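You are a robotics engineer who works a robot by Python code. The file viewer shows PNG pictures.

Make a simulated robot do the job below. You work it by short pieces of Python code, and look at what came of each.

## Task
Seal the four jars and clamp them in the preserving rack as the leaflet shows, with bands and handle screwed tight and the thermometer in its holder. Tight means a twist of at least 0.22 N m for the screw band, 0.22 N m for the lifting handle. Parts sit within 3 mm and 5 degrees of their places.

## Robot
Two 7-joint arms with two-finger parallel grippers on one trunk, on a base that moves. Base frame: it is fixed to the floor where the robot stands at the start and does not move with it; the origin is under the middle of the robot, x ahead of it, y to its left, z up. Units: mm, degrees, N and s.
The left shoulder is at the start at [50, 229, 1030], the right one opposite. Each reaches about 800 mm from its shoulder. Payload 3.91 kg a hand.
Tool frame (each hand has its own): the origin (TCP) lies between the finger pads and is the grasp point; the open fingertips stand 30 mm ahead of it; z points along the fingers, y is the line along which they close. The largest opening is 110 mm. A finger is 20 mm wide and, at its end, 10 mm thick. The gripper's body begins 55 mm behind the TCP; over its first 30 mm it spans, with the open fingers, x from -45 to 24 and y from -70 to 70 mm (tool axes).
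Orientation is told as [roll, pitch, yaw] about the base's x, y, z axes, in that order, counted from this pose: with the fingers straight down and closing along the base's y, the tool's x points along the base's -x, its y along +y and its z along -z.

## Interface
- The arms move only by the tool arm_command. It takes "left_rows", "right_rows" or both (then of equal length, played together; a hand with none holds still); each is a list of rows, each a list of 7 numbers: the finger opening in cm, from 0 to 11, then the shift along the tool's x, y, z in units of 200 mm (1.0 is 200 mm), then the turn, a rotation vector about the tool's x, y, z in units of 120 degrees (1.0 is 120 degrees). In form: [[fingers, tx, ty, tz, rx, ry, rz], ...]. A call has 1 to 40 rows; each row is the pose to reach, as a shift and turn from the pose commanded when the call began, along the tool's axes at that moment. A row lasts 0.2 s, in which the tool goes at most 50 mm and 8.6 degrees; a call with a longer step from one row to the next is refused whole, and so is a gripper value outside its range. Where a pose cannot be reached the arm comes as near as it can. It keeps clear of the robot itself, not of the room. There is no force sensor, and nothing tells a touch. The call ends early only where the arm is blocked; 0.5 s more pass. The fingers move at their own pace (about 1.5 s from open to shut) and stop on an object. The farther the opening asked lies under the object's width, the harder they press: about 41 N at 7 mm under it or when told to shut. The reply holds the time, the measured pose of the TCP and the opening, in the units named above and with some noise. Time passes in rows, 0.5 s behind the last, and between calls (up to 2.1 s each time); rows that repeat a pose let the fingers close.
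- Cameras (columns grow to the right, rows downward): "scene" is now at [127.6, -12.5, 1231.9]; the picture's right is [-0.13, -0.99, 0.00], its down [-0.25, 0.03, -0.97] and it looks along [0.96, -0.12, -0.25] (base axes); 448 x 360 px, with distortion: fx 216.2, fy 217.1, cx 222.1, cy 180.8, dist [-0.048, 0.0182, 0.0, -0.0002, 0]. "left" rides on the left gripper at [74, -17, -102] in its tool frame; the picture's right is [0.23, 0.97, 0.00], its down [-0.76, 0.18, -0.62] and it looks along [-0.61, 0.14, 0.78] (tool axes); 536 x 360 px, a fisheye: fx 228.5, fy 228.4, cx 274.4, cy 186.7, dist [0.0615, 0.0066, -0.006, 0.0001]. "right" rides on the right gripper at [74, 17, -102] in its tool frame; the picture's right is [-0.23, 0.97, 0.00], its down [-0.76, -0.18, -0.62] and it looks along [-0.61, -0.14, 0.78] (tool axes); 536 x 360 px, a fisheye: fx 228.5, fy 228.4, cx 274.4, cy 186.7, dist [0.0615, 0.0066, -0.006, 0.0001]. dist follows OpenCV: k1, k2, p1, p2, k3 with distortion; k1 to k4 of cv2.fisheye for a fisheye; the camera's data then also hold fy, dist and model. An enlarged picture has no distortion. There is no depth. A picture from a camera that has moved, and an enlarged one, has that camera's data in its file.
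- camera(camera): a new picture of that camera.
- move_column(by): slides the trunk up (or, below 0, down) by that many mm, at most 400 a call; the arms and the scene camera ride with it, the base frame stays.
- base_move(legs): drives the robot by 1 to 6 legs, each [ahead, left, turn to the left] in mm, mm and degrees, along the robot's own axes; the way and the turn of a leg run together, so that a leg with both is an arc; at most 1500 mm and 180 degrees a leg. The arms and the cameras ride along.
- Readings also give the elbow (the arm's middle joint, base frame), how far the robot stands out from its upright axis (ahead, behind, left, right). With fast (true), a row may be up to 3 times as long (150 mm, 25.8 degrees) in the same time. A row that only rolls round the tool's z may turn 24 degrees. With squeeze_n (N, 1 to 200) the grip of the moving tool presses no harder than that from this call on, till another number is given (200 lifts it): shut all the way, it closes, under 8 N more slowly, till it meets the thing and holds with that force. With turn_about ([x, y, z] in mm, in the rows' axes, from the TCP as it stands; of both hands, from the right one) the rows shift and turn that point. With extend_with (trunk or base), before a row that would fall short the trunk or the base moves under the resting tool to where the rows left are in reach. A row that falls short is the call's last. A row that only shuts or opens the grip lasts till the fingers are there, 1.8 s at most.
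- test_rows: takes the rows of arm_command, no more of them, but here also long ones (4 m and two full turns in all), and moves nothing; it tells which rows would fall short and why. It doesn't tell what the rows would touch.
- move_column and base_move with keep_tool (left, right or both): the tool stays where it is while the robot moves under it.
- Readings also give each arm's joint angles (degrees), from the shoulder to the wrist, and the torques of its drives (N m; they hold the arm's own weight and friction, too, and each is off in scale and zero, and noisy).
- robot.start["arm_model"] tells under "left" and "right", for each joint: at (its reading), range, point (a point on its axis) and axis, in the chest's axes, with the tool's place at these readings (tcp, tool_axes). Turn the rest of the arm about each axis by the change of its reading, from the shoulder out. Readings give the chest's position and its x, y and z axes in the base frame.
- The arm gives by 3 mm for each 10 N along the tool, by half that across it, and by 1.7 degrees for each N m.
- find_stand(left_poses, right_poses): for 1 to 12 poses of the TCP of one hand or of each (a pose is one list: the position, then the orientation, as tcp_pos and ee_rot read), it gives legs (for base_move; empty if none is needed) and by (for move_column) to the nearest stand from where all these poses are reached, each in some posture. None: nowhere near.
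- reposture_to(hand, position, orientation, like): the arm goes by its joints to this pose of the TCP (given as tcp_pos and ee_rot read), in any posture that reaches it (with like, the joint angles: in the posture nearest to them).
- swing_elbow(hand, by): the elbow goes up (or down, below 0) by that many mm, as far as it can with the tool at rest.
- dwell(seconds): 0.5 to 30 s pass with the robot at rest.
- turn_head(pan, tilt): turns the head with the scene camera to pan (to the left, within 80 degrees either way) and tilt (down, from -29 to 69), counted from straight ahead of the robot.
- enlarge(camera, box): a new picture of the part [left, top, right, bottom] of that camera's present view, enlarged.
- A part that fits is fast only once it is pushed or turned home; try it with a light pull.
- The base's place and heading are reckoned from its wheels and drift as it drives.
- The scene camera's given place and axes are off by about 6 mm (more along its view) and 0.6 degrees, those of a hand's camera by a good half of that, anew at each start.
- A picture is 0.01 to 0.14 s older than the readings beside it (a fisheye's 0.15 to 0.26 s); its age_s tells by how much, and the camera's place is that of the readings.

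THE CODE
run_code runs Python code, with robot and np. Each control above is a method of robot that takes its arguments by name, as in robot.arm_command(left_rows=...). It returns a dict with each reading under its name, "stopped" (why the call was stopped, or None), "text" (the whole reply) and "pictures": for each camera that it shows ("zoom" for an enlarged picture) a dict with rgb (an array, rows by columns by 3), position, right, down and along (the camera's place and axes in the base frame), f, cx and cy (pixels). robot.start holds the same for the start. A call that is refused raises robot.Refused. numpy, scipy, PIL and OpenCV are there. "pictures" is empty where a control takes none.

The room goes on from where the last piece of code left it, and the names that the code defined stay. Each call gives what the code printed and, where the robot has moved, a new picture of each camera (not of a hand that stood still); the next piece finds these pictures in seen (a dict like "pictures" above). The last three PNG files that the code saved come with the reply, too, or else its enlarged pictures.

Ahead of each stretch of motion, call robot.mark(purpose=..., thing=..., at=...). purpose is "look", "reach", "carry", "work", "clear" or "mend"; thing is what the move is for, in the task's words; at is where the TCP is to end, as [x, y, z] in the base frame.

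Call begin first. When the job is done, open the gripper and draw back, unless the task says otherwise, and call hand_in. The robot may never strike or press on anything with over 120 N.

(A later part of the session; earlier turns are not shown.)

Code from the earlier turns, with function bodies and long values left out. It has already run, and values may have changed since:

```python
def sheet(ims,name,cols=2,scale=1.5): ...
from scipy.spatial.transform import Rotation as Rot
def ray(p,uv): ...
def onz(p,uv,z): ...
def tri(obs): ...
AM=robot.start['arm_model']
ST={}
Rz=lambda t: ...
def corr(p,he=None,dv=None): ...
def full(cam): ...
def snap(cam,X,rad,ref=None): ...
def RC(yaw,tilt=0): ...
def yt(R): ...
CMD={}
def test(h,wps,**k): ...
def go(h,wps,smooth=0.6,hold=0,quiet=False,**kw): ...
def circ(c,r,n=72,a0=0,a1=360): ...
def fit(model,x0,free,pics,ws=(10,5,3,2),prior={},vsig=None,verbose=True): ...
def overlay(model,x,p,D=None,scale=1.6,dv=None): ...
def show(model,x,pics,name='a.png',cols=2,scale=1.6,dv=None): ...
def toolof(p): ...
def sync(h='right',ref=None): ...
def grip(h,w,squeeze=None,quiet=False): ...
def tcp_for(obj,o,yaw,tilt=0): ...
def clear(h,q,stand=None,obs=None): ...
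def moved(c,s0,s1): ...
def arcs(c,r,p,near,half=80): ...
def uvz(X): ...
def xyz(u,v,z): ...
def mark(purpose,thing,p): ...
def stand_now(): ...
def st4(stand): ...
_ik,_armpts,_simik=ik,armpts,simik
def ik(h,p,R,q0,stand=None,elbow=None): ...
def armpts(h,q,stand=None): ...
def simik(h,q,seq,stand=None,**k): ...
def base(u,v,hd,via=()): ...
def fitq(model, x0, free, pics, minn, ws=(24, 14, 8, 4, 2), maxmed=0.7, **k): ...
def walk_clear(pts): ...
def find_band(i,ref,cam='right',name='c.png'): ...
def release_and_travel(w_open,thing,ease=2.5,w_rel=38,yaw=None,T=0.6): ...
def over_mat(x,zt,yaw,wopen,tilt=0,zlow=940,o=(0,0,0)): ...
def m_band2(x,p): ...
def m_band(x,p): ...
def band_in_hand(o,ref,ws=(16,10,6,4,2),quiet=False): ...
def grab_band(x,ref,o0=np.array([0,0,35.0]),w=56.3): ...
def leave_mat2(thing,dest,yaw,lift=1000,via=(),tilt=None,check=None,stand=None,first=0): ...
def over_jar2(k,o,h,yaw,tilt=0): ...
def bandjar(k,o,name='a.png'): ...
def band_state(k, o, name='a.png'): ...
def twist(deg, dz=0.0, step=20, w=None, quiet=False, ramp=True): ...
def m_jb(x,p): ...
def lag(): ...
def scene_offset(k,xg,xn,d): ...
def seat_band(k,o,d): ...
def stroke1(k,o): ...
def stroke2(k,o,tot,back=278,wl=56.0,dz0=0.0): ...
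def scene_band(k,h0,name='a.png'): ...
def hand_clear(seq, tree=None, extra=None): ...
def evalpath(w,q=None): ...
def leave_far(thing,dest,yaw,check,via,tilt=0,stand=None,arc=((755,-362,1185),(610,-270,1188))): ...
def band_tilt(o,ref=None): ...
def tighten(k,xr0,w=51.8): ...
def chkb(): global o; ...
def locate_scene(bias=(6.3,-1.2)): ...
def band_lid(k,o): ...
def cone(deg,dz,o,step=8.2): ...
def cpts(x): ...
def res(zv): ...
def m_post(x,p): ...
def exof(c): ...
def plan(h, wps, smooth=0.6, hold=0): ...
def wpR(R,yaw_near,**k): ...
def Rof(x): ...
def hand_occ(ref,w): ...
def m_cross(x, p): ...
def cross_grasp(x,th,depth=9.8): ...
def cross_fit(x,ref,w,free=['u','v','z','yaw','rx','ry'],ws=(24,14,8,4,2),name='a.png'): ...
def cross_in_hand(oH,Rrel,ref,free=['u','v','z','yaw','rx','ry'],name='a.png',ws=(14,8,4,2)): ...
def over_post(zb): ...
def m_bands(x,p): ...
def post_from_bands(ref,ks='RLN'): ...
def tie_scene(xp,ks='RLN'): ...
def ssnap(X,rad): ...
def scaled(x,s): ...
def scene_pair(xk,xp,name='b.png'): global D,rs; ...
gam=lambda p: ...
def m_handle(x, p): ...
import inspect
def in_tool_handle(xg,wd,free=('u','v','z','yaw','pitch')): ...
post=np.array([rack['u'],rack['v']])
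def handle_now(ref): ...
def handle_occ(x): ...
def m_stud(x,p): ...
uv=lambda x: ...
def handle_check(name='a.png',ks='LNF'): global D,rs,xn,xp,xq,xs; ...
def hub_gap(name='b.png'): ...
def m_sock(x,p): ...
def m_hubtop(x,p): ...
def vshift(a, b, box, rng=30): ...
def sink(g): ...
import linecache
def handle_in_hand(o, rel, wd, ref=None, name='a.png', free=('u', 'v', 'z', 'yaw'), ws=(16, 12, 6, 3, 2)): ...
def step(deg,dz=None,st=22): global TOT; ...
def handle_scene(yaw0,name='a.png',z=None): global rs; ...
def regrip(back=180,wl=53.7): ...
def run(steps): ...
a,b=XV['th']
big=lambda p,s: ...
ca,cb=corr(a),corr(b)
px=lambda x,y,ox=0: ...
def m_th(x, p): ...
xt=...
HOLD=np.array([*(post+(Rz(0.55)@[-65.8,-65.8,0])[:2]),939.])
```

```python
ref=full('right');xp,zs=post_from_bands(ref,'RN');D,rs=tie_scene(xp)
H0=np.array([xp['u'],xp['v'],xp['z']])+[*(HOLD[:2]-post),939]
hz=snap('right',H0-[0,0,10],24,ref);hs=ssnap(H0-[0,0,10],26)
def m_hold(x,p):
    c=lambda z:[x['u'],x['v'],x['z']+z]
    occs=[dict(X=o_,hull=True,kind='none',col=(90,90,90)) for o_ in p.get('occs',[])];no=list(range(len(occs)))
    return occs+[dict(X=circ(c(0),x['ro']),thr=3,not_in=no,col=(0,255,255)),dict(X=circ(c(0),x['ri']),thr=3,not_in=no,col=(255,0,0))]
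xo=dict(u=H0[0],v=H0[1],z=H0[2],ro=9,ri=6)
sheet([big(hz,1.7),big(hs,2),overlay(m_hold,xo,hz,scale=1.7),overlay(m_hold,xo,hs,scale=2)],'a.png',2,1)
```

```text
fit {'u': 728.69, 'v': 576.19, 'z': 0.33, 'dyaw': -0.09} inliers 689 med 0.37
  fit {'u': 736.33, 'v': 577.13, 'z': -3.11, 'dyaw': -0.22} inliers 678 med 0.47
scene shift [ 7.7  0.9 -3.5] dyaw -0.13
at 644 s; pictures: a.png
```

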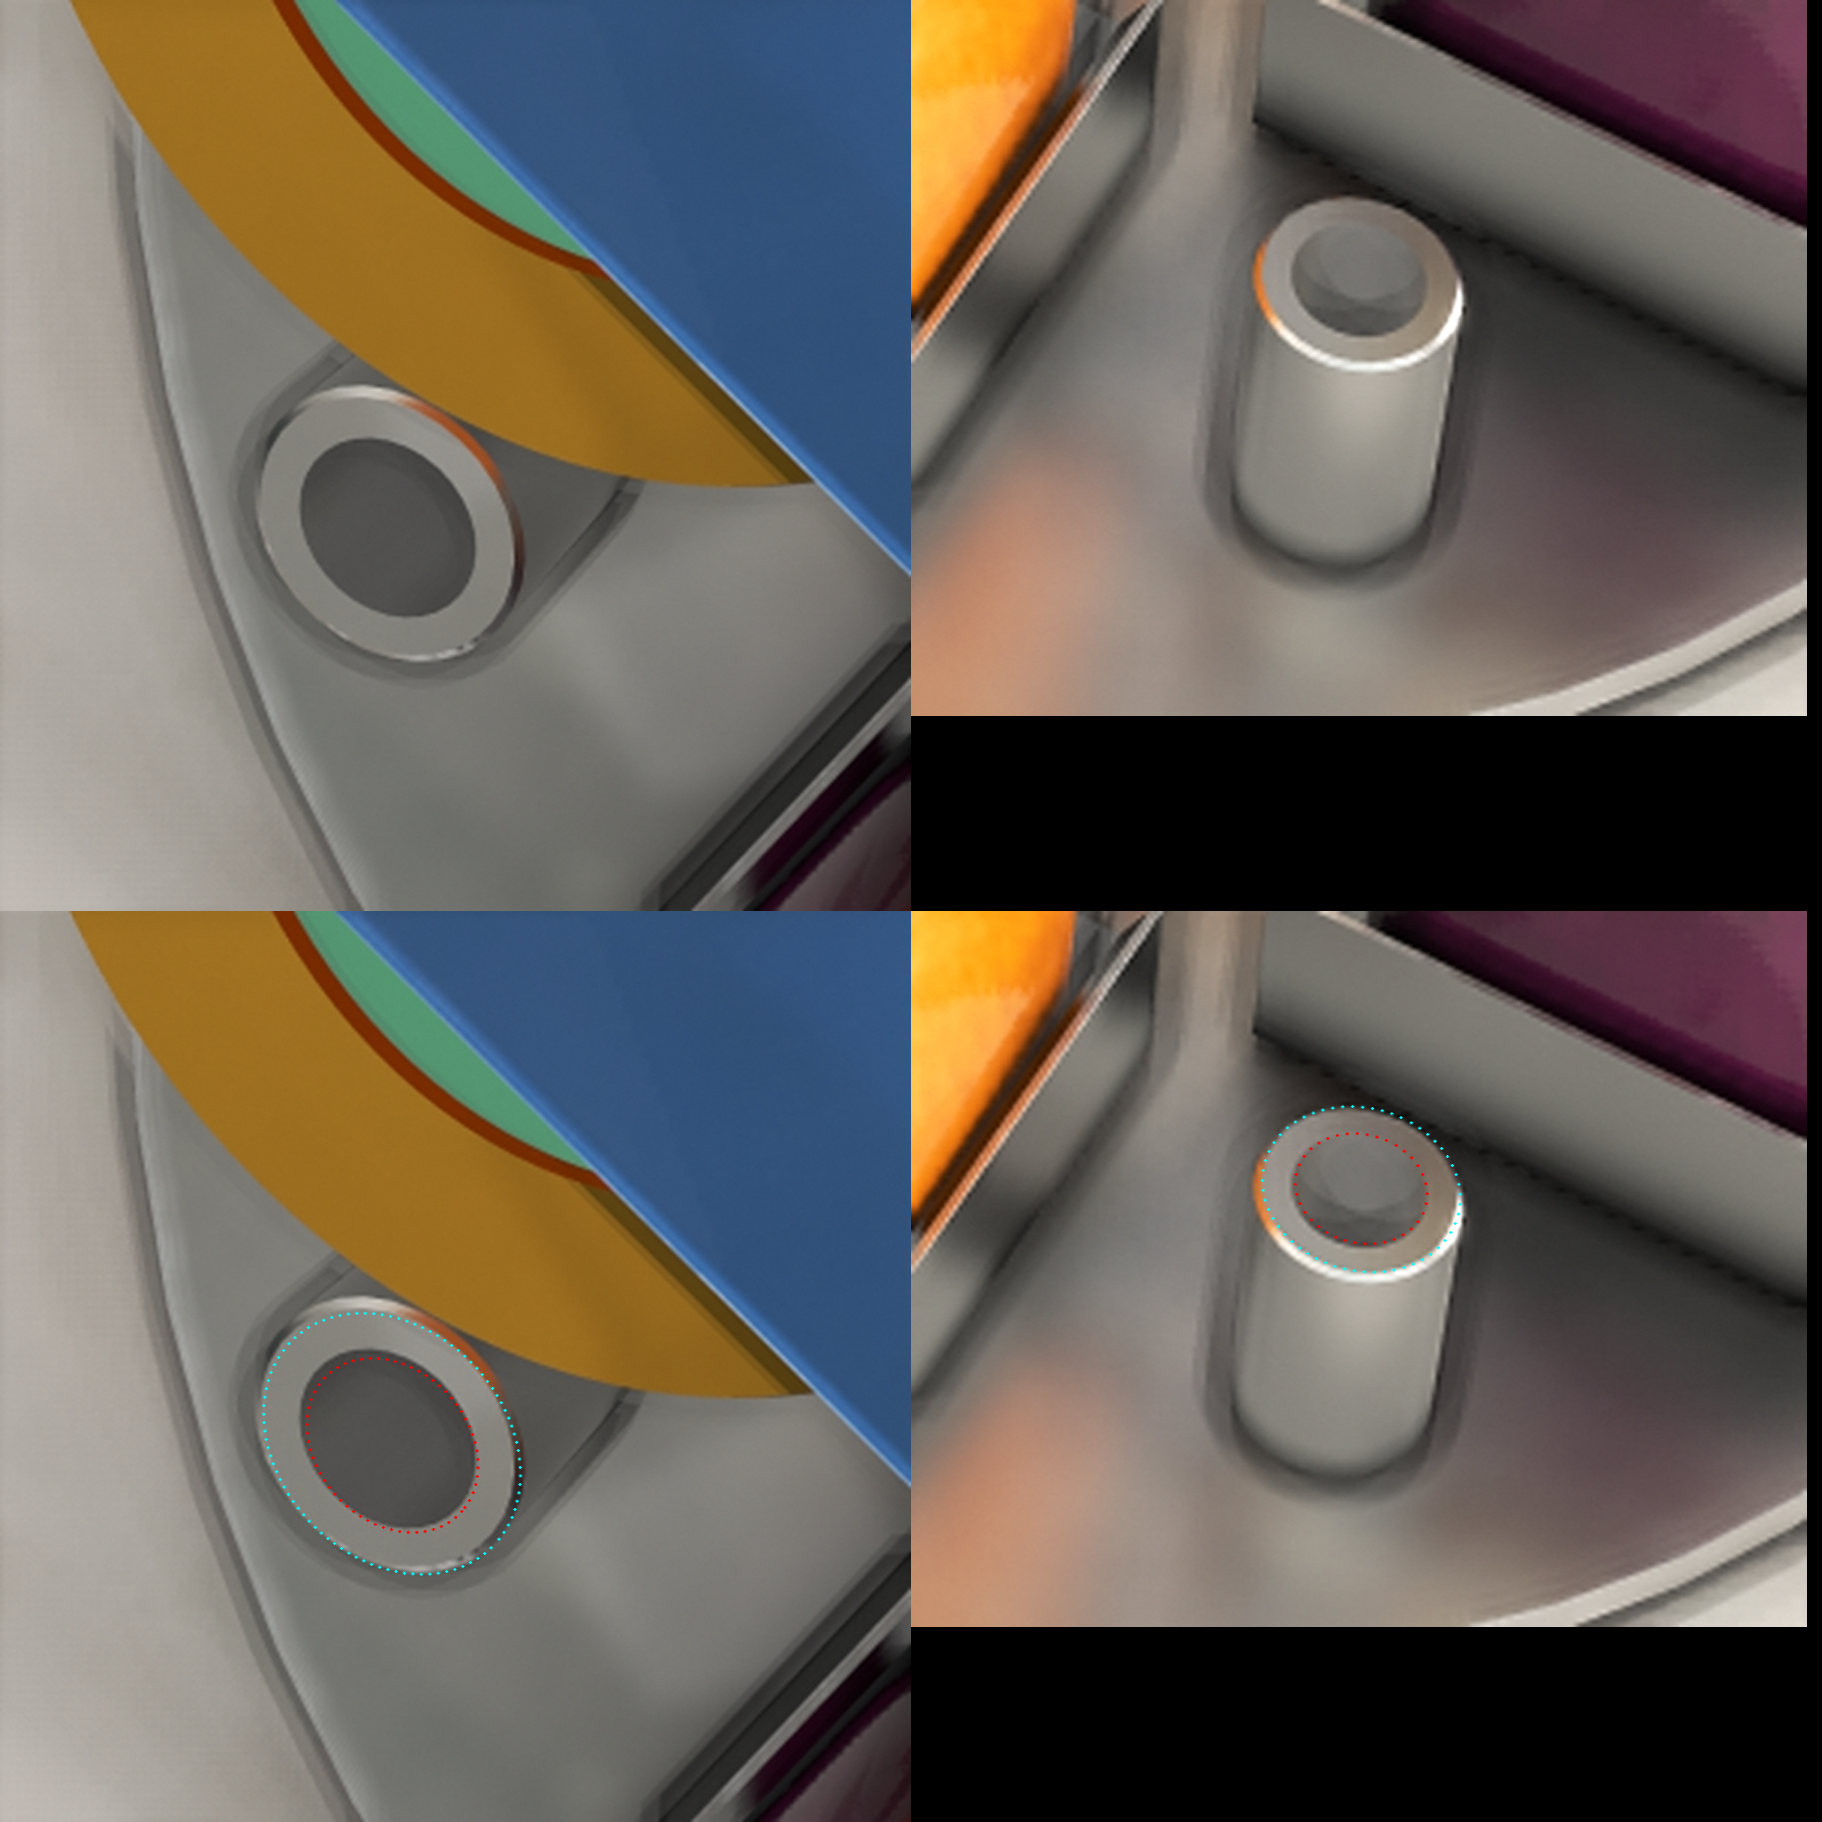

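```python
xo1=fitq(m_hold,xo,['u','v','ro','ri'],[hz],40,ws=(12,8,5,3,2))
HOFF=np.array([xo1['u']-xp['u'],xo1['v']-xp['v']]);print(HOFF.tolist())
HOLD=np.array([*(post+HOFF),939.])
c=CMD['right']
def th_paths(yw,tl,yh,zg=1012,oz=16):
    ot=np.array([0,0,oz]);A=np.array([xt['u'],xt['v'],zg]);G=tcp_for(A,ot,yw,tl);f=Rz(yw)@[1,0,0]
    w1=[dict(p=c['p']+[0,0,42],v=100),dict(p=[900,370,1150],yaw=yw,tilt=tl*.45,w=40),dict(p=G-f*75+[0,0,35],tilt=tl),dict(p=G-f*40+[0,0,8],v=90)]
    w2=[dict(p=G,v=60)]
    B=HOLD+[0,0,zg-906.5];Gp=tcp_for(B,ot,yh,tl)
    w3=[dict(p=G+[0,0,50],v=70),dict(p=[900,260,1120],yaw=yw+(yh-yw)*.45),dict(p=Gp+[10,-55,55],yaw=yh-5),dict(p=Gp+[0,0,12],yaw=yh,v=80),dict(p=Gp-[0,0,31])]
    return w1,w2,w3,G,Gp
for yw,tl,yh in ((-25,52,90),(-25,52,75),(-22,55,90),(-18,50,90),(-25,55,100)):
    w1,w2,w3,G,Gp=th_paths(yw,tl,yh)
    seq=plan('right',w1+w2+w3);oo=simik('right',ST['right_joint angles'],seq,None);n1=len(plan('right',w1+w2))
    cl=np.array([clear('right',q_) for q_,e in oo])
    print(yw,tl,yh,'rows',len(seq),n1,'clear',cl.min(0),cl.argmin(0),'err',round(max(e for q_,e in oo),1),'q grasp',np.round(oo[n1-2][0]).tolist(),'q end',np.round(oo[-1][0]).tolist(),cl[-1])
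    print('   ',test('right',w1+w2)[1][:300]);print('   ',test('right',w1+w2+w3)[1][:400])
print(AM['right']['range'])
```

```text
fit {'u': 663.04, 'v': 509.89, 'ro': 8.87, 'ri': 6.16} inliers 161 med 0.09
[-65.64975793052349, -66.29700511290775]
-25 52 90 rows 51 26 clear [ -1 142] [37 29] err 20.9 q grasp [66.0, 90.0, -115.0, 37.0, 74.0, -27.0, 74.0] q end [87.0, 108.0, -125.0, 138.0, 18.0, -18.0, 50.0] [ 27 174]
    every row is in reach
    right hand would fall short: row 33, 34, 35, 36, 37 (row 33: joint 4 at its end (1 is at the shoulder); short by 20.0 mm and 4.0 degrees; another posture of the arm reaches the last pose; with extend_with the robot looks for a place from which the rows are in reach)
-25 52 75 rows 51 26 clear [  4 144] [37 29] err 57.6 q grasp [66.0, 90.0, -115.0, 37.0, 74.0, -27.0, 74.0] q end [108.0, 109.0, -147.0, 144.0, 3.0, -38.0, 68.0] [ 25 177]
    every row is in reach
    right hand would fall short: row 32, 33, 34, 35, 36, 37, 38, 39, 40 (row 32: joint 4 at its end (1 is at the shoulder); short by 50.0 mm and 9.0 degrees; another posture of the arm reaches the last pose; with extend_with the robot looks for a place from which the rows are in reach)
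-22 55 90 rows 51 26 clear [ -4 140] [37 29] err 19.2 q grasp [68.0, 92.0, -117.0, 41.0, 62.0, -24.0, 84.0] q end [98.0, 111.0, -136.0, 138.0, 20.0, -16.0, 43.0] [ 24 176]
    every row is in reach
    right hand would fall short: row 33, 34, 35, 36, 37 (row 33: joint 4 at its end (1 is at the shoulder); short by 12.0 mm and 2.0 degrees; another posture of the arm reaches the last pose; with extend_with the robot looks for a place from which the rows are in reach)
-18 50 90 rows 51 26 clear [ -6 131] [37 29] err 21.2 q grasp [73.0, 93.0, -121.0, 38.0, 85.0, -22.0, 58.0] q end [76.0, 105.0, -115.0, 139.0, 18.0, -19.0, 54.0] [ 32 176]
    every row is in reach
    right hand would fall short: row 33, 34, 35, 36, 37 (row 33: joint 4 at its end (1 is at the shoulder); short by 11.0 mm and 2.0 degrees; another posture of the arm reaches the last pose; with extend_with the robot looks for a place from which the rows are in reach)
-25 55 100 rows 51 26 clear [ -6 143] [37 29] err 0.0 q grasp [66.0, 91.0, -115.0, 40.0, 64.0, -27.0, 84.0] q end [65.0, 105.0, -107.0, 133.0, 8.0, -2.0, 58.0] [ 22 178]
    every row is in reach
    every row is in reach
[[-66.0, 170.0], [-23.0, 147.0], [-147.0, 147.0], [2.0, 144.0], [-164.0, 164.0], [-115.0, 115.0], [-172.0, 172.0]]
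at 644 s; pictures: scene
```

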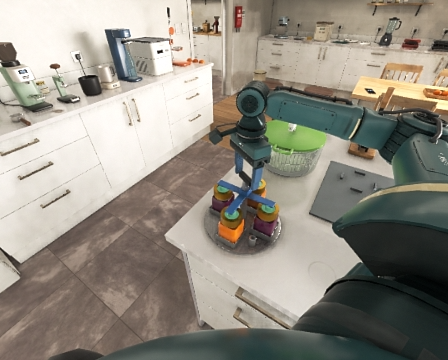

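```python
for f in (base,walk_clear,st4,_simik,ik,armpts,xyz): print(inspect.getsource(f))
print(uvz([0,0,0]))
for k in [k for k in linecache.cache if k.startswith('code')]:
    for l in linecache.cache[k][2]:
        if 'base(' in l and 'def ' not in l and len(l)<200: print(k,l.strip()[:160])
```

```text
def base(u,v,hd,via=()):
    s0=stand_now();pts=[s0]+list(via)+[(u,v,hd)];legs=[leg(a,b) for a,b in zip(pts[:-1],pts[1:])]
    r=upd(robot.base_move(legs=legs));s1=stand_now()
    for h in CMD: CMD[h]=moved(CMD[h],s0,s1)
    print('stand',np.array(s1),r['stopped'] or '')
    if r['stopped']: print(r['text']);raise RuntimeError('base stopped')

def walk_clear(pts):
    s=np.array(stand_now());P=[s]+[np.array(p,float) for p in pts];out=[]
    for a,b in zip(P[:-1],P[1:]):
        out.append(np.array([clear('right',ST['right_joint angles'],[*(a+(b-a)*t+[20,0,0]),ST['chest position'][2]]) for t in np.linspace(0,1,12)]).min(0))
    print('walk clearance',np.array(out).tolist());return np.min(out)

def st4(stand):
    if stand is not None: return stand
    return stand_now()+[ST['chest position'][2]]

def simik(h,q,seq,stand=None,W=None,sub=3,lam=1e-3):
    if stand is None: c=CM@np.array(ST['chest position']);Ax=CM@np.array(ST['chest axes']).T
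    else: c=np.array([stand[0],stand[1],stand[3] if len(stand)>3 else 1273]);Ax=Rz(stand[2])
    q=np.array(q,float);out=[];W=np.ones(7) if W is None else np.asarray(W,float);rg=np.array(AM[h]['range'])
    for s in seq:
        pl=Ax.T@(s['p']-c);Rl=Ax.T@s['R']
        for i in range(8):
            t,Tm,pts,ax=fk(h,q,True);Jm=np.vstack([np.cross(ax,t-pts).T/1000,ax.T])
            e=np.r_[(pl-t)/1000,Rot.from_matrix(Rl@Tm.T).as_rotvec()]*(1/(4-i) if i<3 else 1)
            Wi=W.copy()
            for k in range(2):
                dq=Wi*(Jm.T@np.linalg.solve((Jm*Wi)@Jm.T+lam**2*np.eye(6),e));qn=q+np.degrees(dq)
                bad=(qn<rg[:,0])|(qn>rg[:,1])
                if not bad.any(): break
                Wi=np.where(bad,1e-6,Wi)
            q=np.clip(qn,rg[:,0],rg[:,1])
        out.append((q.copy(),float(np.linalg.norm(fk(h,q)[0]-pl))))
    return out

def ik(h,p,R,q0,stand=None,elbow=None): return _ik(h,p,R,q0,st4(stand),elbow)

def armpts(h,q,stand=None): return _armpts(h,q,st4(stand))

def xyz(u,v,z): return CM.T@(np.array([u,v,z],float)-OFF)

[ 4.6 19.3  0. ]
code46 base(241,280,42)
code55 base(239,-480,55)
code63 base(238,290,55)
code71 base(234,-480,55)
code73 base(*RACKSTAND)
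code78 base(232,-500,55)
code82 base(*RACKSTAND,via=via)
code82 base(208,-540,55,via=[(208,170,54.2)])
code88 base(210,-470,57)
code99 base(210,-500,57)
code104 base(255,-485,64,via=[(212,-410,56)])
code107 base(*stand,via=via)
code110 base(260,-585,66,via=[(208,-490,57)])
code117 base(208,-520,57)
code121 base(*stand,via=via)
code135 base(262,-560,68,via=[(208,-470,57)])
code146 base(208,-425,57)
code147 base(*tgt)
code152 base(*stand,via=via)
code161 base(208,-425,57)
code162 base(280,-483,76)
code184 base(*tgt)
at 644 s; pictures: none, as the robot has not moved
```

```python
yw,tl=-25,52;ot=np.array([0,0,16.]);zg=1012
w1,w2,w3,G,Gp=th_paths(yw,tl,90)
seq=plan('right',w1+w2+[dict(p=G+[0,0,60],v=70)]);oo=simik('right',ST['right_joint angles'],seq,None);qL=oo[-1][0]
print('pick clear',[clear('right',q_)[0] for q_,e in oo],np.round(qL))
cL=dict(seq[-1]);s0=stand_now();cz=ST['chest position'][2];keepC=CMD['right']
scn=rs['position'];scl=Rz(-s0[2])@(scn-[s0[0],s0[1],0]);res=[]
try:
  for su,sv,sh in [(u_,v_,h_) for u_ in(236,180,130) for v_ in(309,380,450) for h_ in(68,80)]:
    st_=[su,sv,sh,cz];CMD['right']=moved(cL,s0,[su,sv,sh])
    wk=min(clear('right',qL,[*(np.array(s0)+(np.array(st_[:3])-s0)*t),cz])[0] for t in np.linspace(0,1,5))
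    for yh in(60,75,90,105):
        Gp=tcp_for(HOLD+[0,0,zg-906.5],ot,yh,tl);p0=CMD['right']['p'];y0=CMD['right']['yaw']
        mid=(p0+Gp)/2;mid[2]=1105;mid[:2]+=[-10,-25]
        ww=[dict(p=mid,yaw=(y0+yh)/2),dict(p=Gp+[10,-55,50],yaw=yh-5),dict(p=Gp+[0,0,12],yaw=yh,v=80),dict(p=Gp-[0,0,31])]
        sq=plan('right',ww);o_=simik('right',qL,sq,st_);Q=np.array([q_ for q_,e in o_])
        cl=min(clear('right',q_,st_)[0] for q_ in Q[::2]);sc=np.array([su,sv,0])+Rz(sh)@scl;az=np.degrees(np.arctan2(*(HOLD-sc)[[1,0]]))
        if max(e for q_,e in o_)<1 and cl>25: print((su,sv,sh),yh,'walk',wk,'clear',cl,'j4max',round(Q[:,3].max()),'min|j6|',round(abs(Q[:,5]).min()),'end',np.round(Q[-1]).astype(int).tolist(),'scene az',round(az),'dist',round(np.linalg.norm(HOLD-sc)))
finally: CMD['right']=keepC
```

```text
pick clear [70, 73, 74, 72, 67, 63, 63, 67, 71, 76, 81, 86, 86, 83, 79, 74, 69, 65, 61, 58, 56, 53, 51, 49, 47, 48, 52, 56, 59, 60, 60] [  74.   96. -103.   42.   65.  -36.   66.]
(236, 309, 80) 105 walk 60 clear 38 j4max 140 min|j6| 0 end [58, 122, -109, 134, 27, 8, 35] scene az 17 dist 627
(236, 380, 80) 105 walk 60 clear 50 j4max 138 min|j6| 1 end [36, 127, -109, 134, 51, 28, 5] scene az 6 dist 619
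(236, 450, 68) 90 walk 60 clear 36 j4max 144 min|j6| 3 end [42, 126, -112, 139, 66, 22, -10] scene az -3 dist 608
(236, 450, 80) 105 walk 60 clear 63 j4max 133 min|j6| 0 end [34, 131, -121, 130, 43, 41, 3] scene az -5 dist 619
(180, 309, 80) 90 walk 58 clear 47 j4max 138 min|j6| 0 end [71, 126, -116, 131, 29, 0, 40] scene az 15 dist 661
(180, 309, 80) 105 walk 58 clear 35 j4max 129 min|j6| 2 end [43, 120, -98, 123, 33, 20, 35] scene az 15 dist 661
(180, 380, 80) 90 walk 59 clear 66 j4max 135 min|j6| 0 end [44, 129, -113, 131, 64, 24, 3] scene az 5 dist 653
(180, 380, 80) 105 walk 59 clear 51 j4max 127 min|j6| 2 end [46, 128, -109, 123, 28, 30, 31] scene az 5 dist 653
(180, 450, 68) 75 walk 55 clear 53 j4max 141 min|j6| 2 end [54, 128, -115, 137, 93, 16, -25] scene az -3 dist 641
(180, 450, 68) 90 walk 55 clear 37 j4max 133 min|j6| 0 end [53, 127, -111, 129, 29, 18, 32] scene az -3 dist 641
(180, 450, 80) 90 walk 59 clear 81 j4max 130 min|j6| 1 end [38, 133, -121, 127, 56, 40, 5] scene az -5 dist 653
(180, 450, 80) 105 walk 59 clear 64 j4max 123 min|j6| 5 end [42, 132, -118, 120, 29, 42, 23] scene az -5 dist 653
(130, 309, 80) 60 walk 52 clear 58 j4max 143 min|j6| 26 end [91, 129, -127, 136, 7, -32, 73] scene az 13 dist 693
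(130, 309, 80) 75 walk 52 clear 54 j4max 136 min|j6| 4 end [83, 129, -120, 130, 24, -12, 51] scene az 13 dist 693
(130, 309, 80) 90 walk 52 clear 48 j4max 128 min|j6| 2 end [57, 122, -106, 122, 39, 10, 36] scene az 13 dist 693
(130, 309, 80) 105 walk 52 clear 35 j4max 118 min|j6| 5 end [30, 118, -89, 113, 36, 30, 36] scene az 13 dist 693
(130, 380, 68) 60 walk 38 clear 27 j4max 143 min|j6| 21 end [90, 122, -126, 136, 8, -28, 69] scene az 7 dist 675
(130, 380, 80) 60 walk 56 clear 93 j4max 142 min|j6| 16 end [29, 124, -103, 137, -55, -42, 150] scene az 4 dist 686
(130, 380, 80) 90 walk 56 clear 71 j4max 125 min|j6| 4 end [54, 130, -113, 121, 35, 22, 34] scene az 4 dist 686
(130, 380, 80) 105 walk 56 clear 53 j4max 116 min|j6| 3 end [36, 124, -102, 113, 33, 39, 32] scene az 4 dist 686
(130, 450, 68) 60 walk 49 clear 61 j4max 141 min|j6| 8 end [41, 123, -105, 136, -57, -29, 142] scene az -2 dist 673
(130, 450, 68) 75 walk 49 clear 52 j4max 132 min|j6| 1 end [66, 130, -115, 128, 34, 7, 36] scene az -2 dist 673
(130, 450, 68) 90 walk 49 clear 38 j4max 124 min|j6| 4 end [42, 123, -101, 120, 35, 26, 32] scene az -2 dist 673
(130, 450, 68) 105 walk 49 clear 26 j4max 115 min|j6| 3 end [23, 119, -88, 111, 29, 41, 33] scene az -2 dist 673
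(130, 450, 80) 75 walk 57 clear 112 j4max 129 min|j6| 3 end [24, 127, -115, 126, 82, 48, -2] scene az -4 dist 685
(130, 450, 80) 90 walk 57 clear 85 j4max 121 min|j6| 4 end [47, 134, -120, 118, 39, 37, 25] scene az -4 dist 685
(130, 450, 80) 105 walk 57 clear 66 j4max 112 min|j6| 2 end [39, 128, -114, 109, 30, 48, 28] scene az -4 dist 685
at 644 s; pictures: none, as the robot has not moved
```

```python
c=CMD['right'];f=Rz(yw)@[1,0,0]
w1=[dict(p=c['p']+[0,0,45],v=100),dict(p=[900,370,1150],yaw=yw,tilt=tl*.45,w=40),dict(p=G-f*85+[0,0,40],tilt=tl),dict(p=G-f*48+[0,0,12],v=90)]
print(evalpath(w1),test('right',w1))
sq=plan('right',w1);print([np.round(s_['p']-c['p']).tolist() for s_ in sq[:6]],[s_['w'] for s_ in sq[:6]])
```

```text
{'rows': 23, 'arm': [55, 158], 'hand': 135, 'err': 0.0, 'j4': 110, 'j7': 89} (23, 'every row is in reach')
[[0.0, -0.0, 3.0], [0.0, -0.0, 13.0], [2.0, -2.0, 27.0], [12.0, -14.0, 39.0], [29.0, -35.0, 45.0], [54.0, -64.0, 47.0]] [68, 68, 68, 40, 40, 40]
at 644 s; pictures: scene
```

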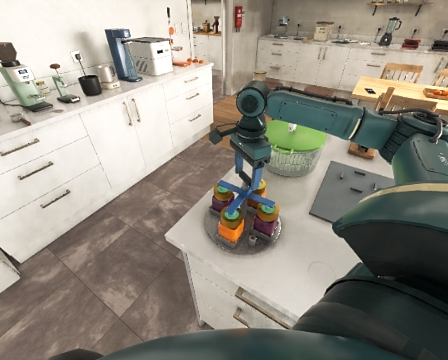

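```python
mark('reach','thermometer',G)
go('right',w1,hold=1)
print('clear',clear('right',ST['right_joint angles']))
ref=sync()
def th_views(x,wd,ref,zs_=(1045,965),rad=(42,45)):
    out=[]
    for z_,r_ in zip(zs_,rad):
        z=snap('right',[x['u'],x['v'],z_],r_,ref);z['occs']=hand_occ(ref,wd);out.append(z)
    return out
tv=th_views(xt,40,ref)
show(m_th,xt,tv)
```

```text
t=648.4 right tcp [1128.   126.2 1034.6] err [-0.3 -0.   0.7] rot err [0.42, 0.02, -0.1] w 40.1 elbow [ 735.   119.2 1293.4] chest z 1284.0
  q [  66.6  101.2 -105.5   60.4   50.2  -37.3   91.7] tau [-0.01, 6.94, 4.33, -3.35, -0.41, -0.01, 0.18] 
clear [57, 158]
actual-cmd [1.0, 0.4, 0.31] [0.3, -0.05, -0.07]
at 648 s; pictures: scene, right, a.png
```

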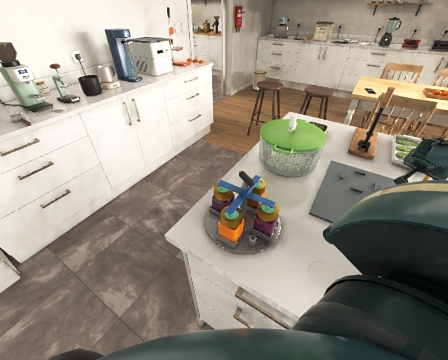

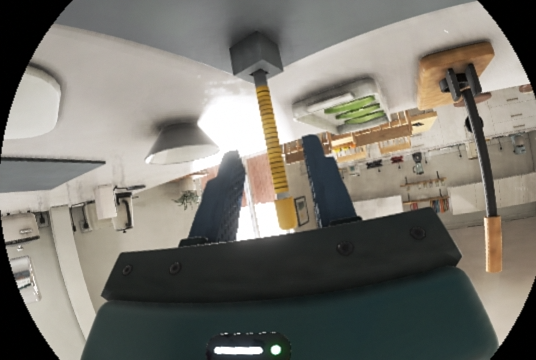

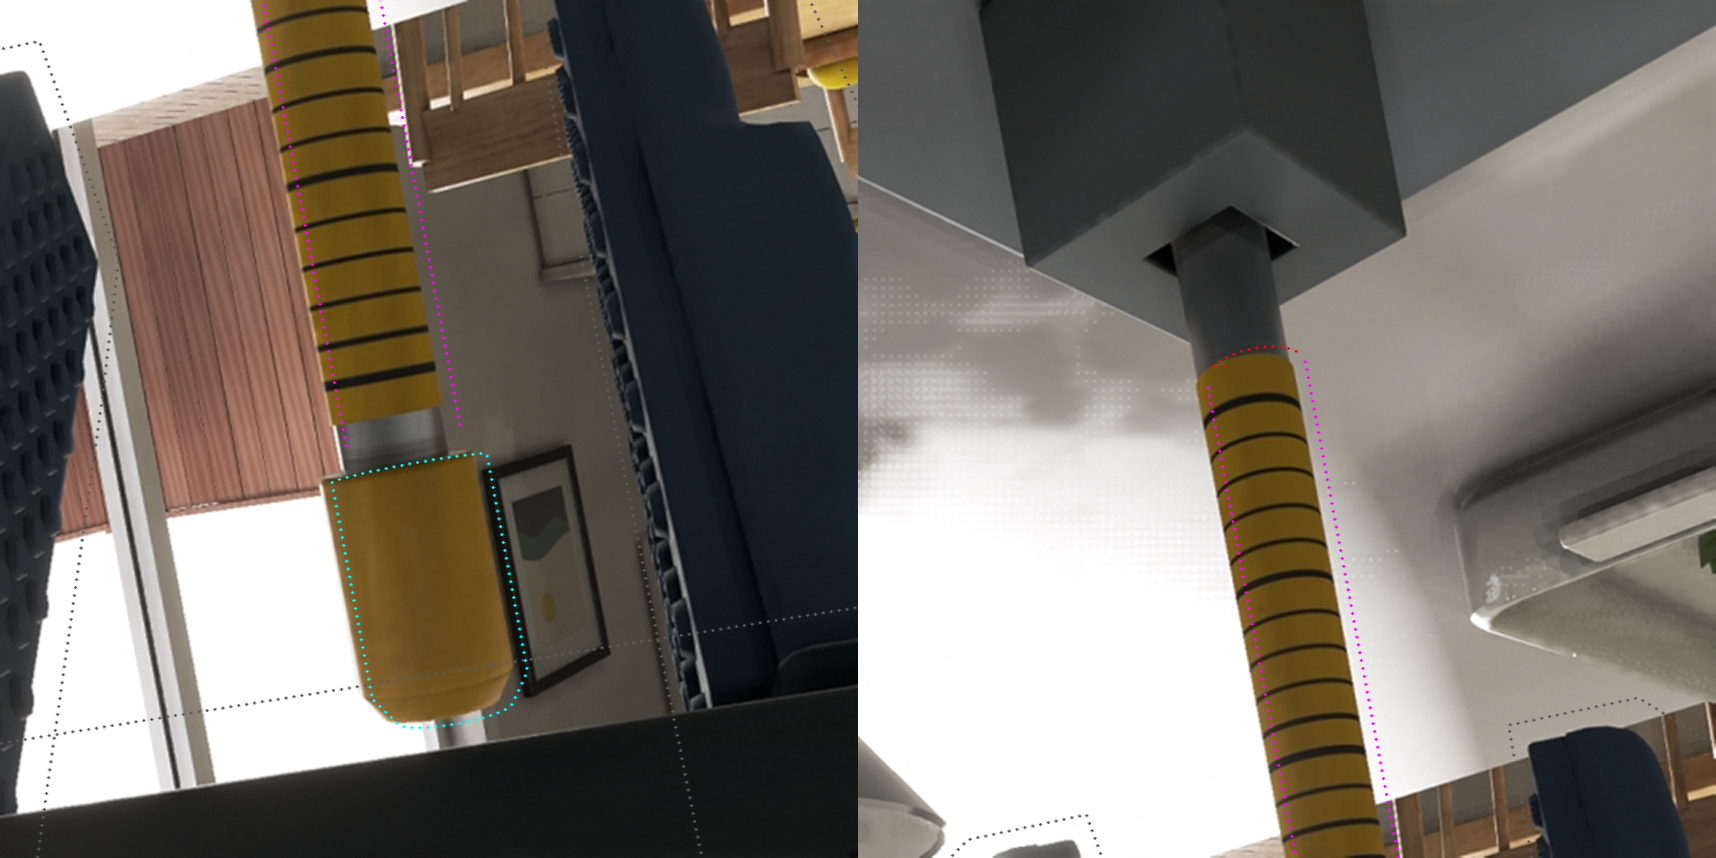

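```python
def m_th(x,p):
    # origin: on the axis at the cap's underside; rx, ry lean it
    R=Rot.from_rotvec(np.radians([x.get('rx',0),x.get('ry',0),0])).as_matrix();O=np.array([x['u'],x['v'],x['z']]);W=lambda P_:np.asarray(P_,float)@R.T+O
    occs=[dict(X=o_,hull=True,kind='none',col=(90,90,90)) for o_ in p.get('occs',[])];no=list(range(len(occs)));ic=len(occs)
    c=lambda z,r:circ([0,0,z],r)
    cap=W(np.vstack([c(0,x['rc']),c(x['hc']-x['ch'],x['rc']),c(x['hc'],x['rc']-x['ch']*0.7)]))
    cam=R.T@(np.asarray(p['position'])-O);an=np.arctan2(cam[1],cam[0])
    fs=occs+[dict(X=cap,hull=True,thr=4,not_in=no,col=(0,255,255))]
    for r_,z0,z1,col in((x['rs'],6,x['ly']-1,(255,0,255)),(x['rg'],x['ly']+2,p.get('len',x['lt']-2),(0,255,0))):
        ac=np.arccos(r_/np.hypot(cam[0],cam[1]))
        for s_ in(-1,1):
            fs.append(dict(X=W([[r_*np.cos(an+s_*ac),r_*np.sin(an+s_*ac),-zz] for zz in np.linspace(z0,z1,30)]),thr=3,not_in=no+[ic],col=col))
    fs.append(dict(X=W(arcs([0,0,-x['ly']],x['rs'],dict(position=cam),True,65)),thr=5,not_in=no,col=(255,0,0)))
    return fs
for z in tv: z['len']=108
xt.update(rg=5.1,lt=140)
xt1=fitq(m_th,dict(xt,rx=0,ry=0),['u','v','z'],tv,60,ws=(16,12,6,3,2),maxmed=2)
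for v_ in(a,b): v_['len']=106
xt2=fit(m_th,xt1,['u','v','z','rc','hc','ch','rs','rg','ly','rx','ry'],tv+[a,b],ws=(6,5,3,2),prior=dict(rx=(0,.5),ry=(0,.5),ch=(3,1)),vsig=(0.7,0.2))
print(fit.dv)
xt3=fit(m_th,xt2,['u','v','z','rx','ry'],tv,ws=(6,5,3,2),prior=dict(rx=(0,.5),ry=(0,.5)))
show(m_th,xt3,tv)
c1=corr(tv[1]);pp=lambda x,y:((np.array([x-858,y])+.5)/1.6-.5)
print('hole',(onz(c1,pp(1144,259),936)+onz(c1,pp(1300,245),936))/2,np.linalg.norm(onz(c1,pp(1144,259),936)-onz(c1,pp(1300,245),936))/2**.5)
```

```text
fit {'u': 1183.81, 'v': 98.7, 'z': 1046.56} inliers 270 med 0.38
u=1182.92(1.42) v=99.76(0.81) z=1045.93(0.82) rc=7.79(0.07) hc=25.07(0.51) ch=3.17(0.66) rs=5.69(0.05) rg=5.41(0.08) ly=93.18(0.59) rx=0.06(0.18) ry=0.36(0.34) | n=766 med=0.21px
[[ 0.  -0.4 -0.7  0.1  0.   0.1]
 [ 0.3  0.3  0.1 -0.1  0.1 -0. ]
 [-0.2 -0.2 -0.1  0.1 -0.1  0.1]
 [-0.1  0.2  0.3 -0.1 -0.1 -0. ]]
u=1183.54(0.54) v=99.10(0.32) z=1046.59(0.13) rx=-0.00(0.22) ry=0.37(0.37) | n=389 med=0.27px
hole [1183.9   98.8  936. ] 13.100416246817385
at 648 s; pictures: a.png
```

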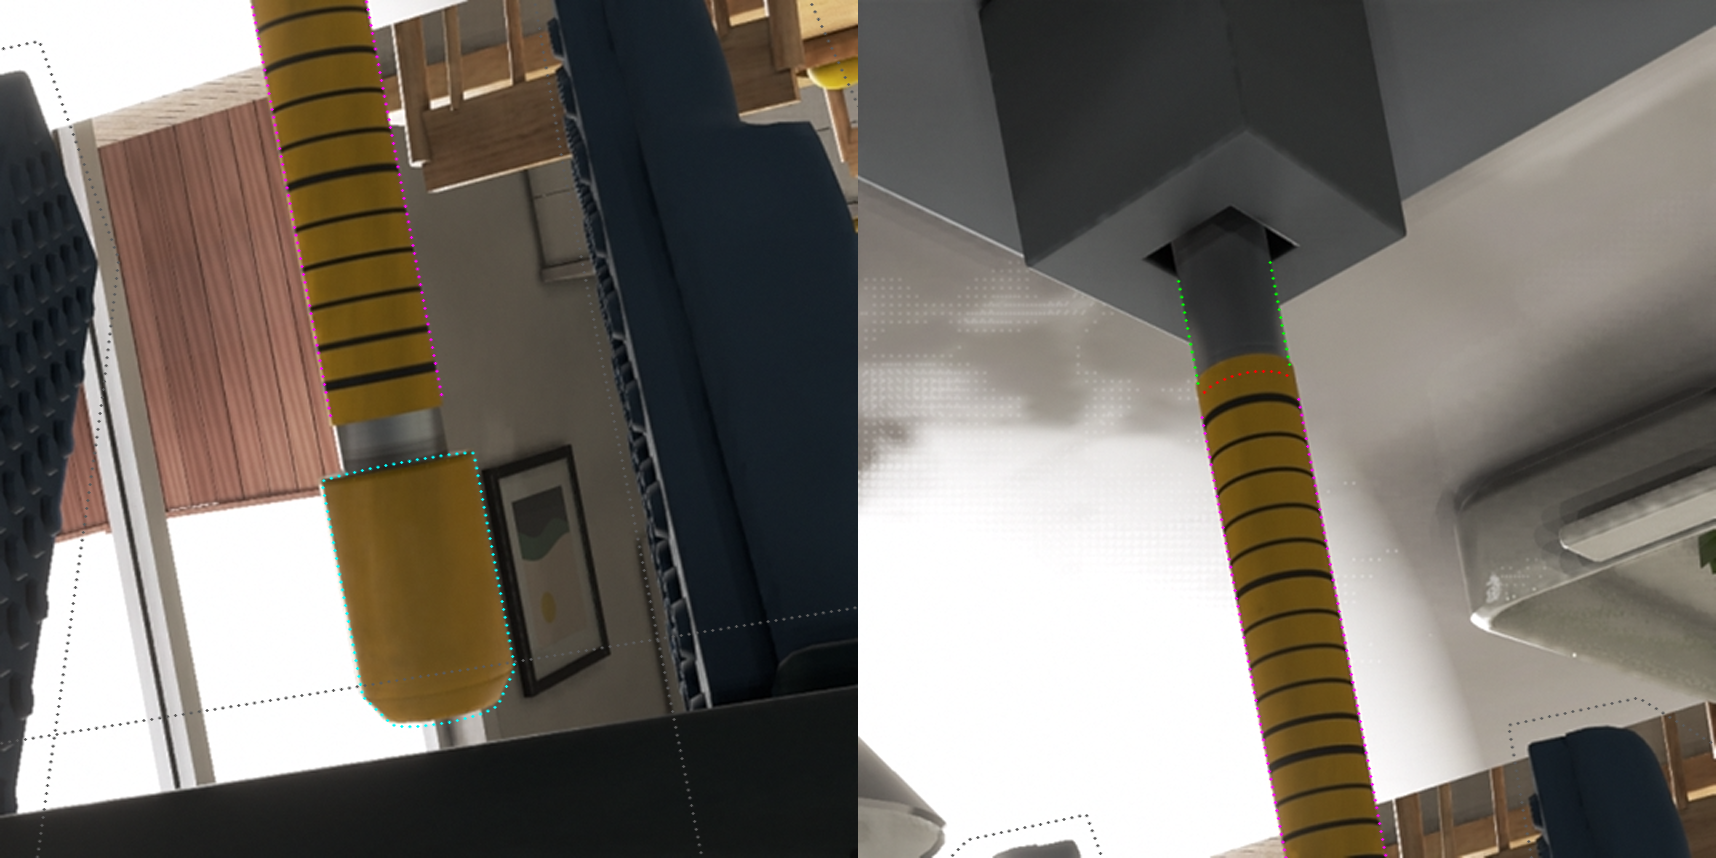

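```python
xt=dict(xt3,ly=96.2,u=1183.7,v=99.0,rx=0,ry=0)
G=tcp_for([xt['u'],xt['v'],zg],ot,yw,tl)
mark('reach','thermometer',G)
ww=[dict(p=G,yaw=yw,tilt=tl,ex=np.zeros(3),v=60,w=26)];print(evalpath(ww))
go('right',ww,hold=1);print('clear',clear('right',ST['right_joint angles']))
ref=full('right');p,R=toolof(ref)
tv=th_views(xt,26,ref,(1025,955),(36,42))
for z in tv: z['len']=108
xt4=fitq(m_th,xt,['u','v','z'],tv,60,ws=(16,12,6,3,2),maxmed=2)
def th_in_tool(x,p,R):
    Rt=Rot.from_rotvec(np.radians([x.get('rx',0),x.get('ry',0),0])).as_matrix()
    o_=R.T@(np.array([x['u'],x['v'],x['z']])-p);d_=R.T@Rt[:,2];return o_,d_
o_,d_=th_in_tool(xt4,p,R);print('crosses tool axis at',o_-d_*o_[0]/d_[0],'dir',np.round(d_,4).tolist(),yt(R))
show(m_th,xt4,tv)
```

```text
{'rows': 8, 'arm': [41, 159], 'hand': 264, 'err': 0.0, 'j4': 59, 'j7': 72}
t=650.3 right tcp [1170.4  103.9 1021.2] err [-1.8 -0.5 -0.7] rot err [-0.02, -0.32, -0.11] w 26.3 elbow [ 761.3  169.2 1261.5] chest z 1284.0
  q [  61.1   88.5 -114.1   34.6   78.2  -24.8   74. ] tau [2.07, 9.23, 2.06, -5.26, -0.34, 0.15, 0.15] 
clear [42, 160]
  fit {'u': 1181.04, 'v': 100.91, 'z': 1049.47} inliers 355 med 0.11
crosses tool axis at [ 0.  -0.1 12.6] dir [-0.7916, 0.0027, -0.611] (np.float64(-25.17107333199277), np.float64(52.33367918668162))
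at 650 s; pictures: scene, right, a.png
```

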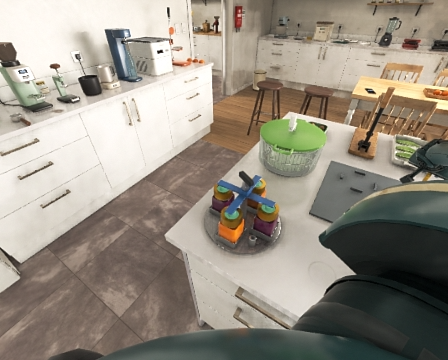

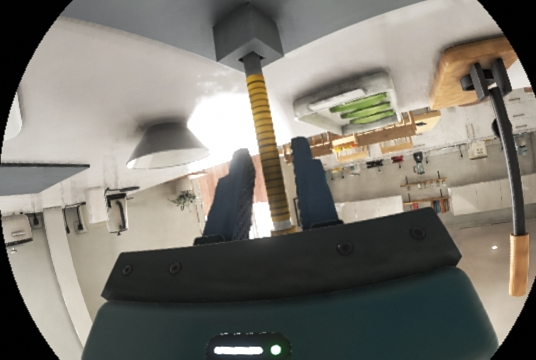

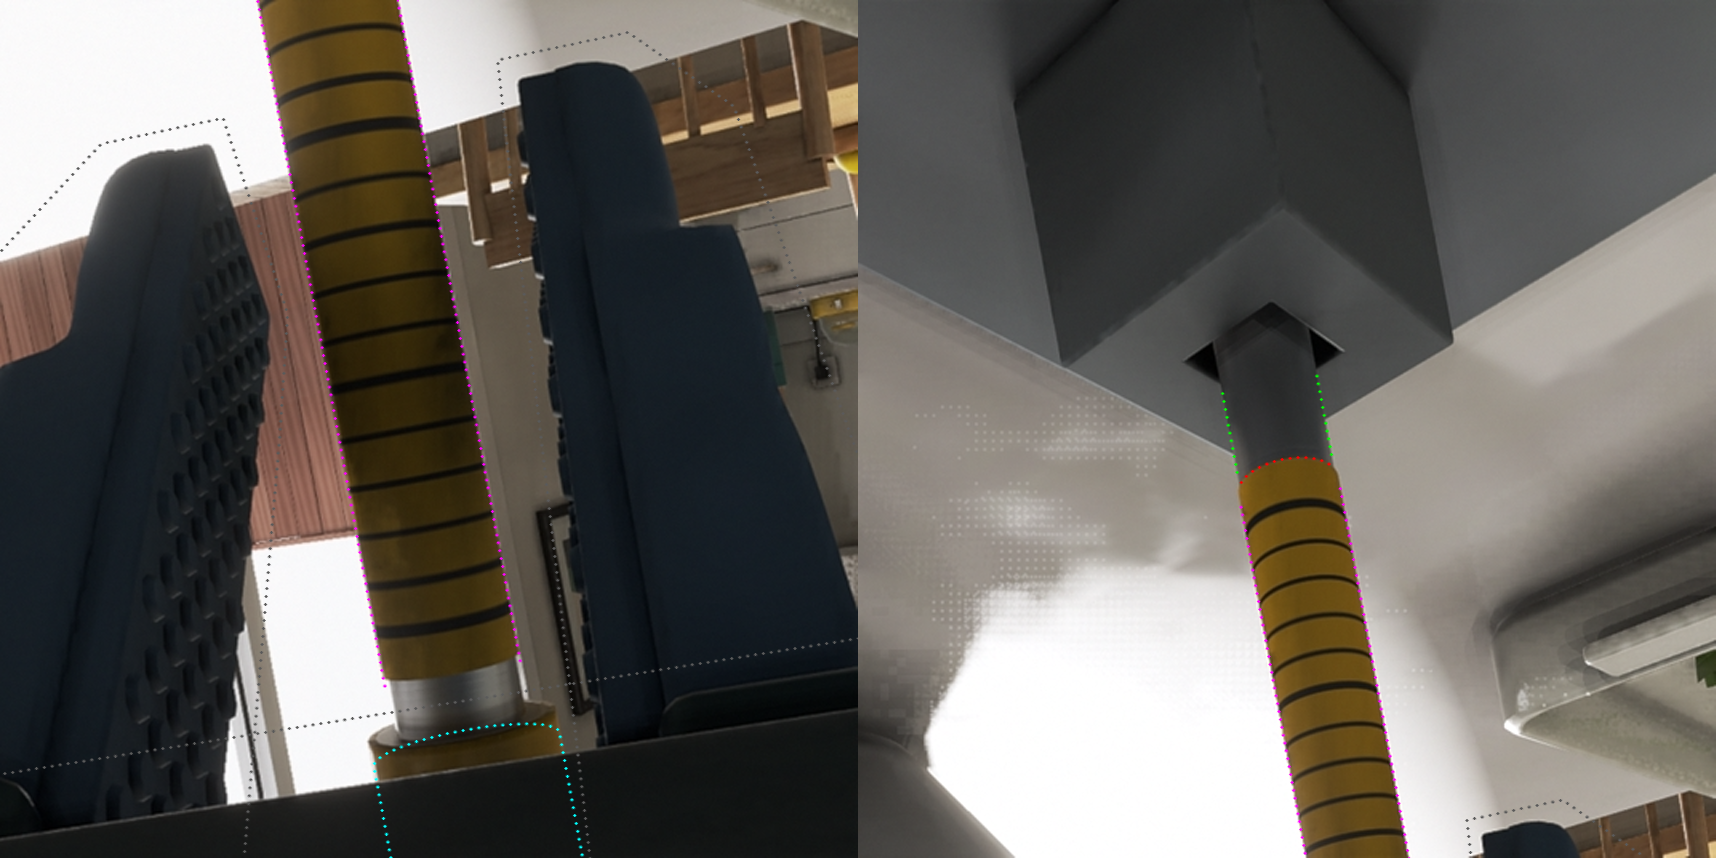

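```python
grip('right',6.5)
ref=full('right');p,R=toolof(ref)
tv=th_views(xt,11,ref,(1025,955),(36,42))
for z in tv: z['len']=108;z['occs']=z['occs'][:2]
def m_th2(x,p):
    fs=m_th(x,p);n_=len(p.get('occs',[]));fs[n_]=dict(fs[n_],kind='none')
    R=Rot.from_rotvec(np.radians([x.get('rx',0),x.get('ry',0),0])).as_matrix();O=np.array([x['u'],x['v'],x['z']]);cam=R.T@(np.asarray(p['position'])-O)
    fs.append(dict(X=arcs([0,0,0],x['rc'],dict(position=cam),True,70)@R.T+O,thr=3,col=(255,255,0),not_in=list(range(n_))))
    return fs
xt5=fitq(m_th2,dict(xt,u=1182.5,v=100.2,z=1047),['u','v','z'],tv,60,ws=(12,10,6,3,2),maxmed=2)
o_,d_=th_in_tool(xt5,p,R);print('origin',o_,'crosses tool axis at',o_-d_*o_[0]/d_[0],'dir',np.round(d_,4).tolist(),yt(R))
xt6=fit(m_th2,xt5,['u','v','z','rx','ry','rs','rg'],tv,ws=(4,3,2),prior=dict(rx=(0,.7),ry=(0,.7),rs=(5.68,.1)))
show(m_th2,xt5,tv);PICK=(p.copy(),R.copy(),dict(xt5),tv)
```

```text
t=651.4 right tcp [1170.3  103.7 1021.2] err [-1.9 -0.6 -0.7] rot err [-0.02, -0.32, -0.11] w 9.8 elbow [ 761.3  169.2 1261.5] chest z 1284.0
  q [  61.1   88.5 -114.1   34.6   78.2  -24.8   74. ] tau [1.12, 8.3, 1.93, -5.52, -0.29, 0.29, 0.17] 
  fit {'u': 1180.58, 'v': 101.24, 'z': 1049.7} inliers 184 med 0.29
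origin [-28.9   0.4 -10.4] crosses tool axis at [ 0.   0.3 11.9] dir [-0.7915, 0.0033, -0.6111] (np.float64(-25.1873127697665), np.float64(52.32624398581475))
u=1180.51(0.70) v=101.03(0.48) z=1049.73(0.17) rx=0.20(0.38) ry=-0.02(0.55) rs=5.67(0.03) rg=5.39(0.07) | n=207 med=0.08px
at 651 s; pictures: scene, right, a.png
```

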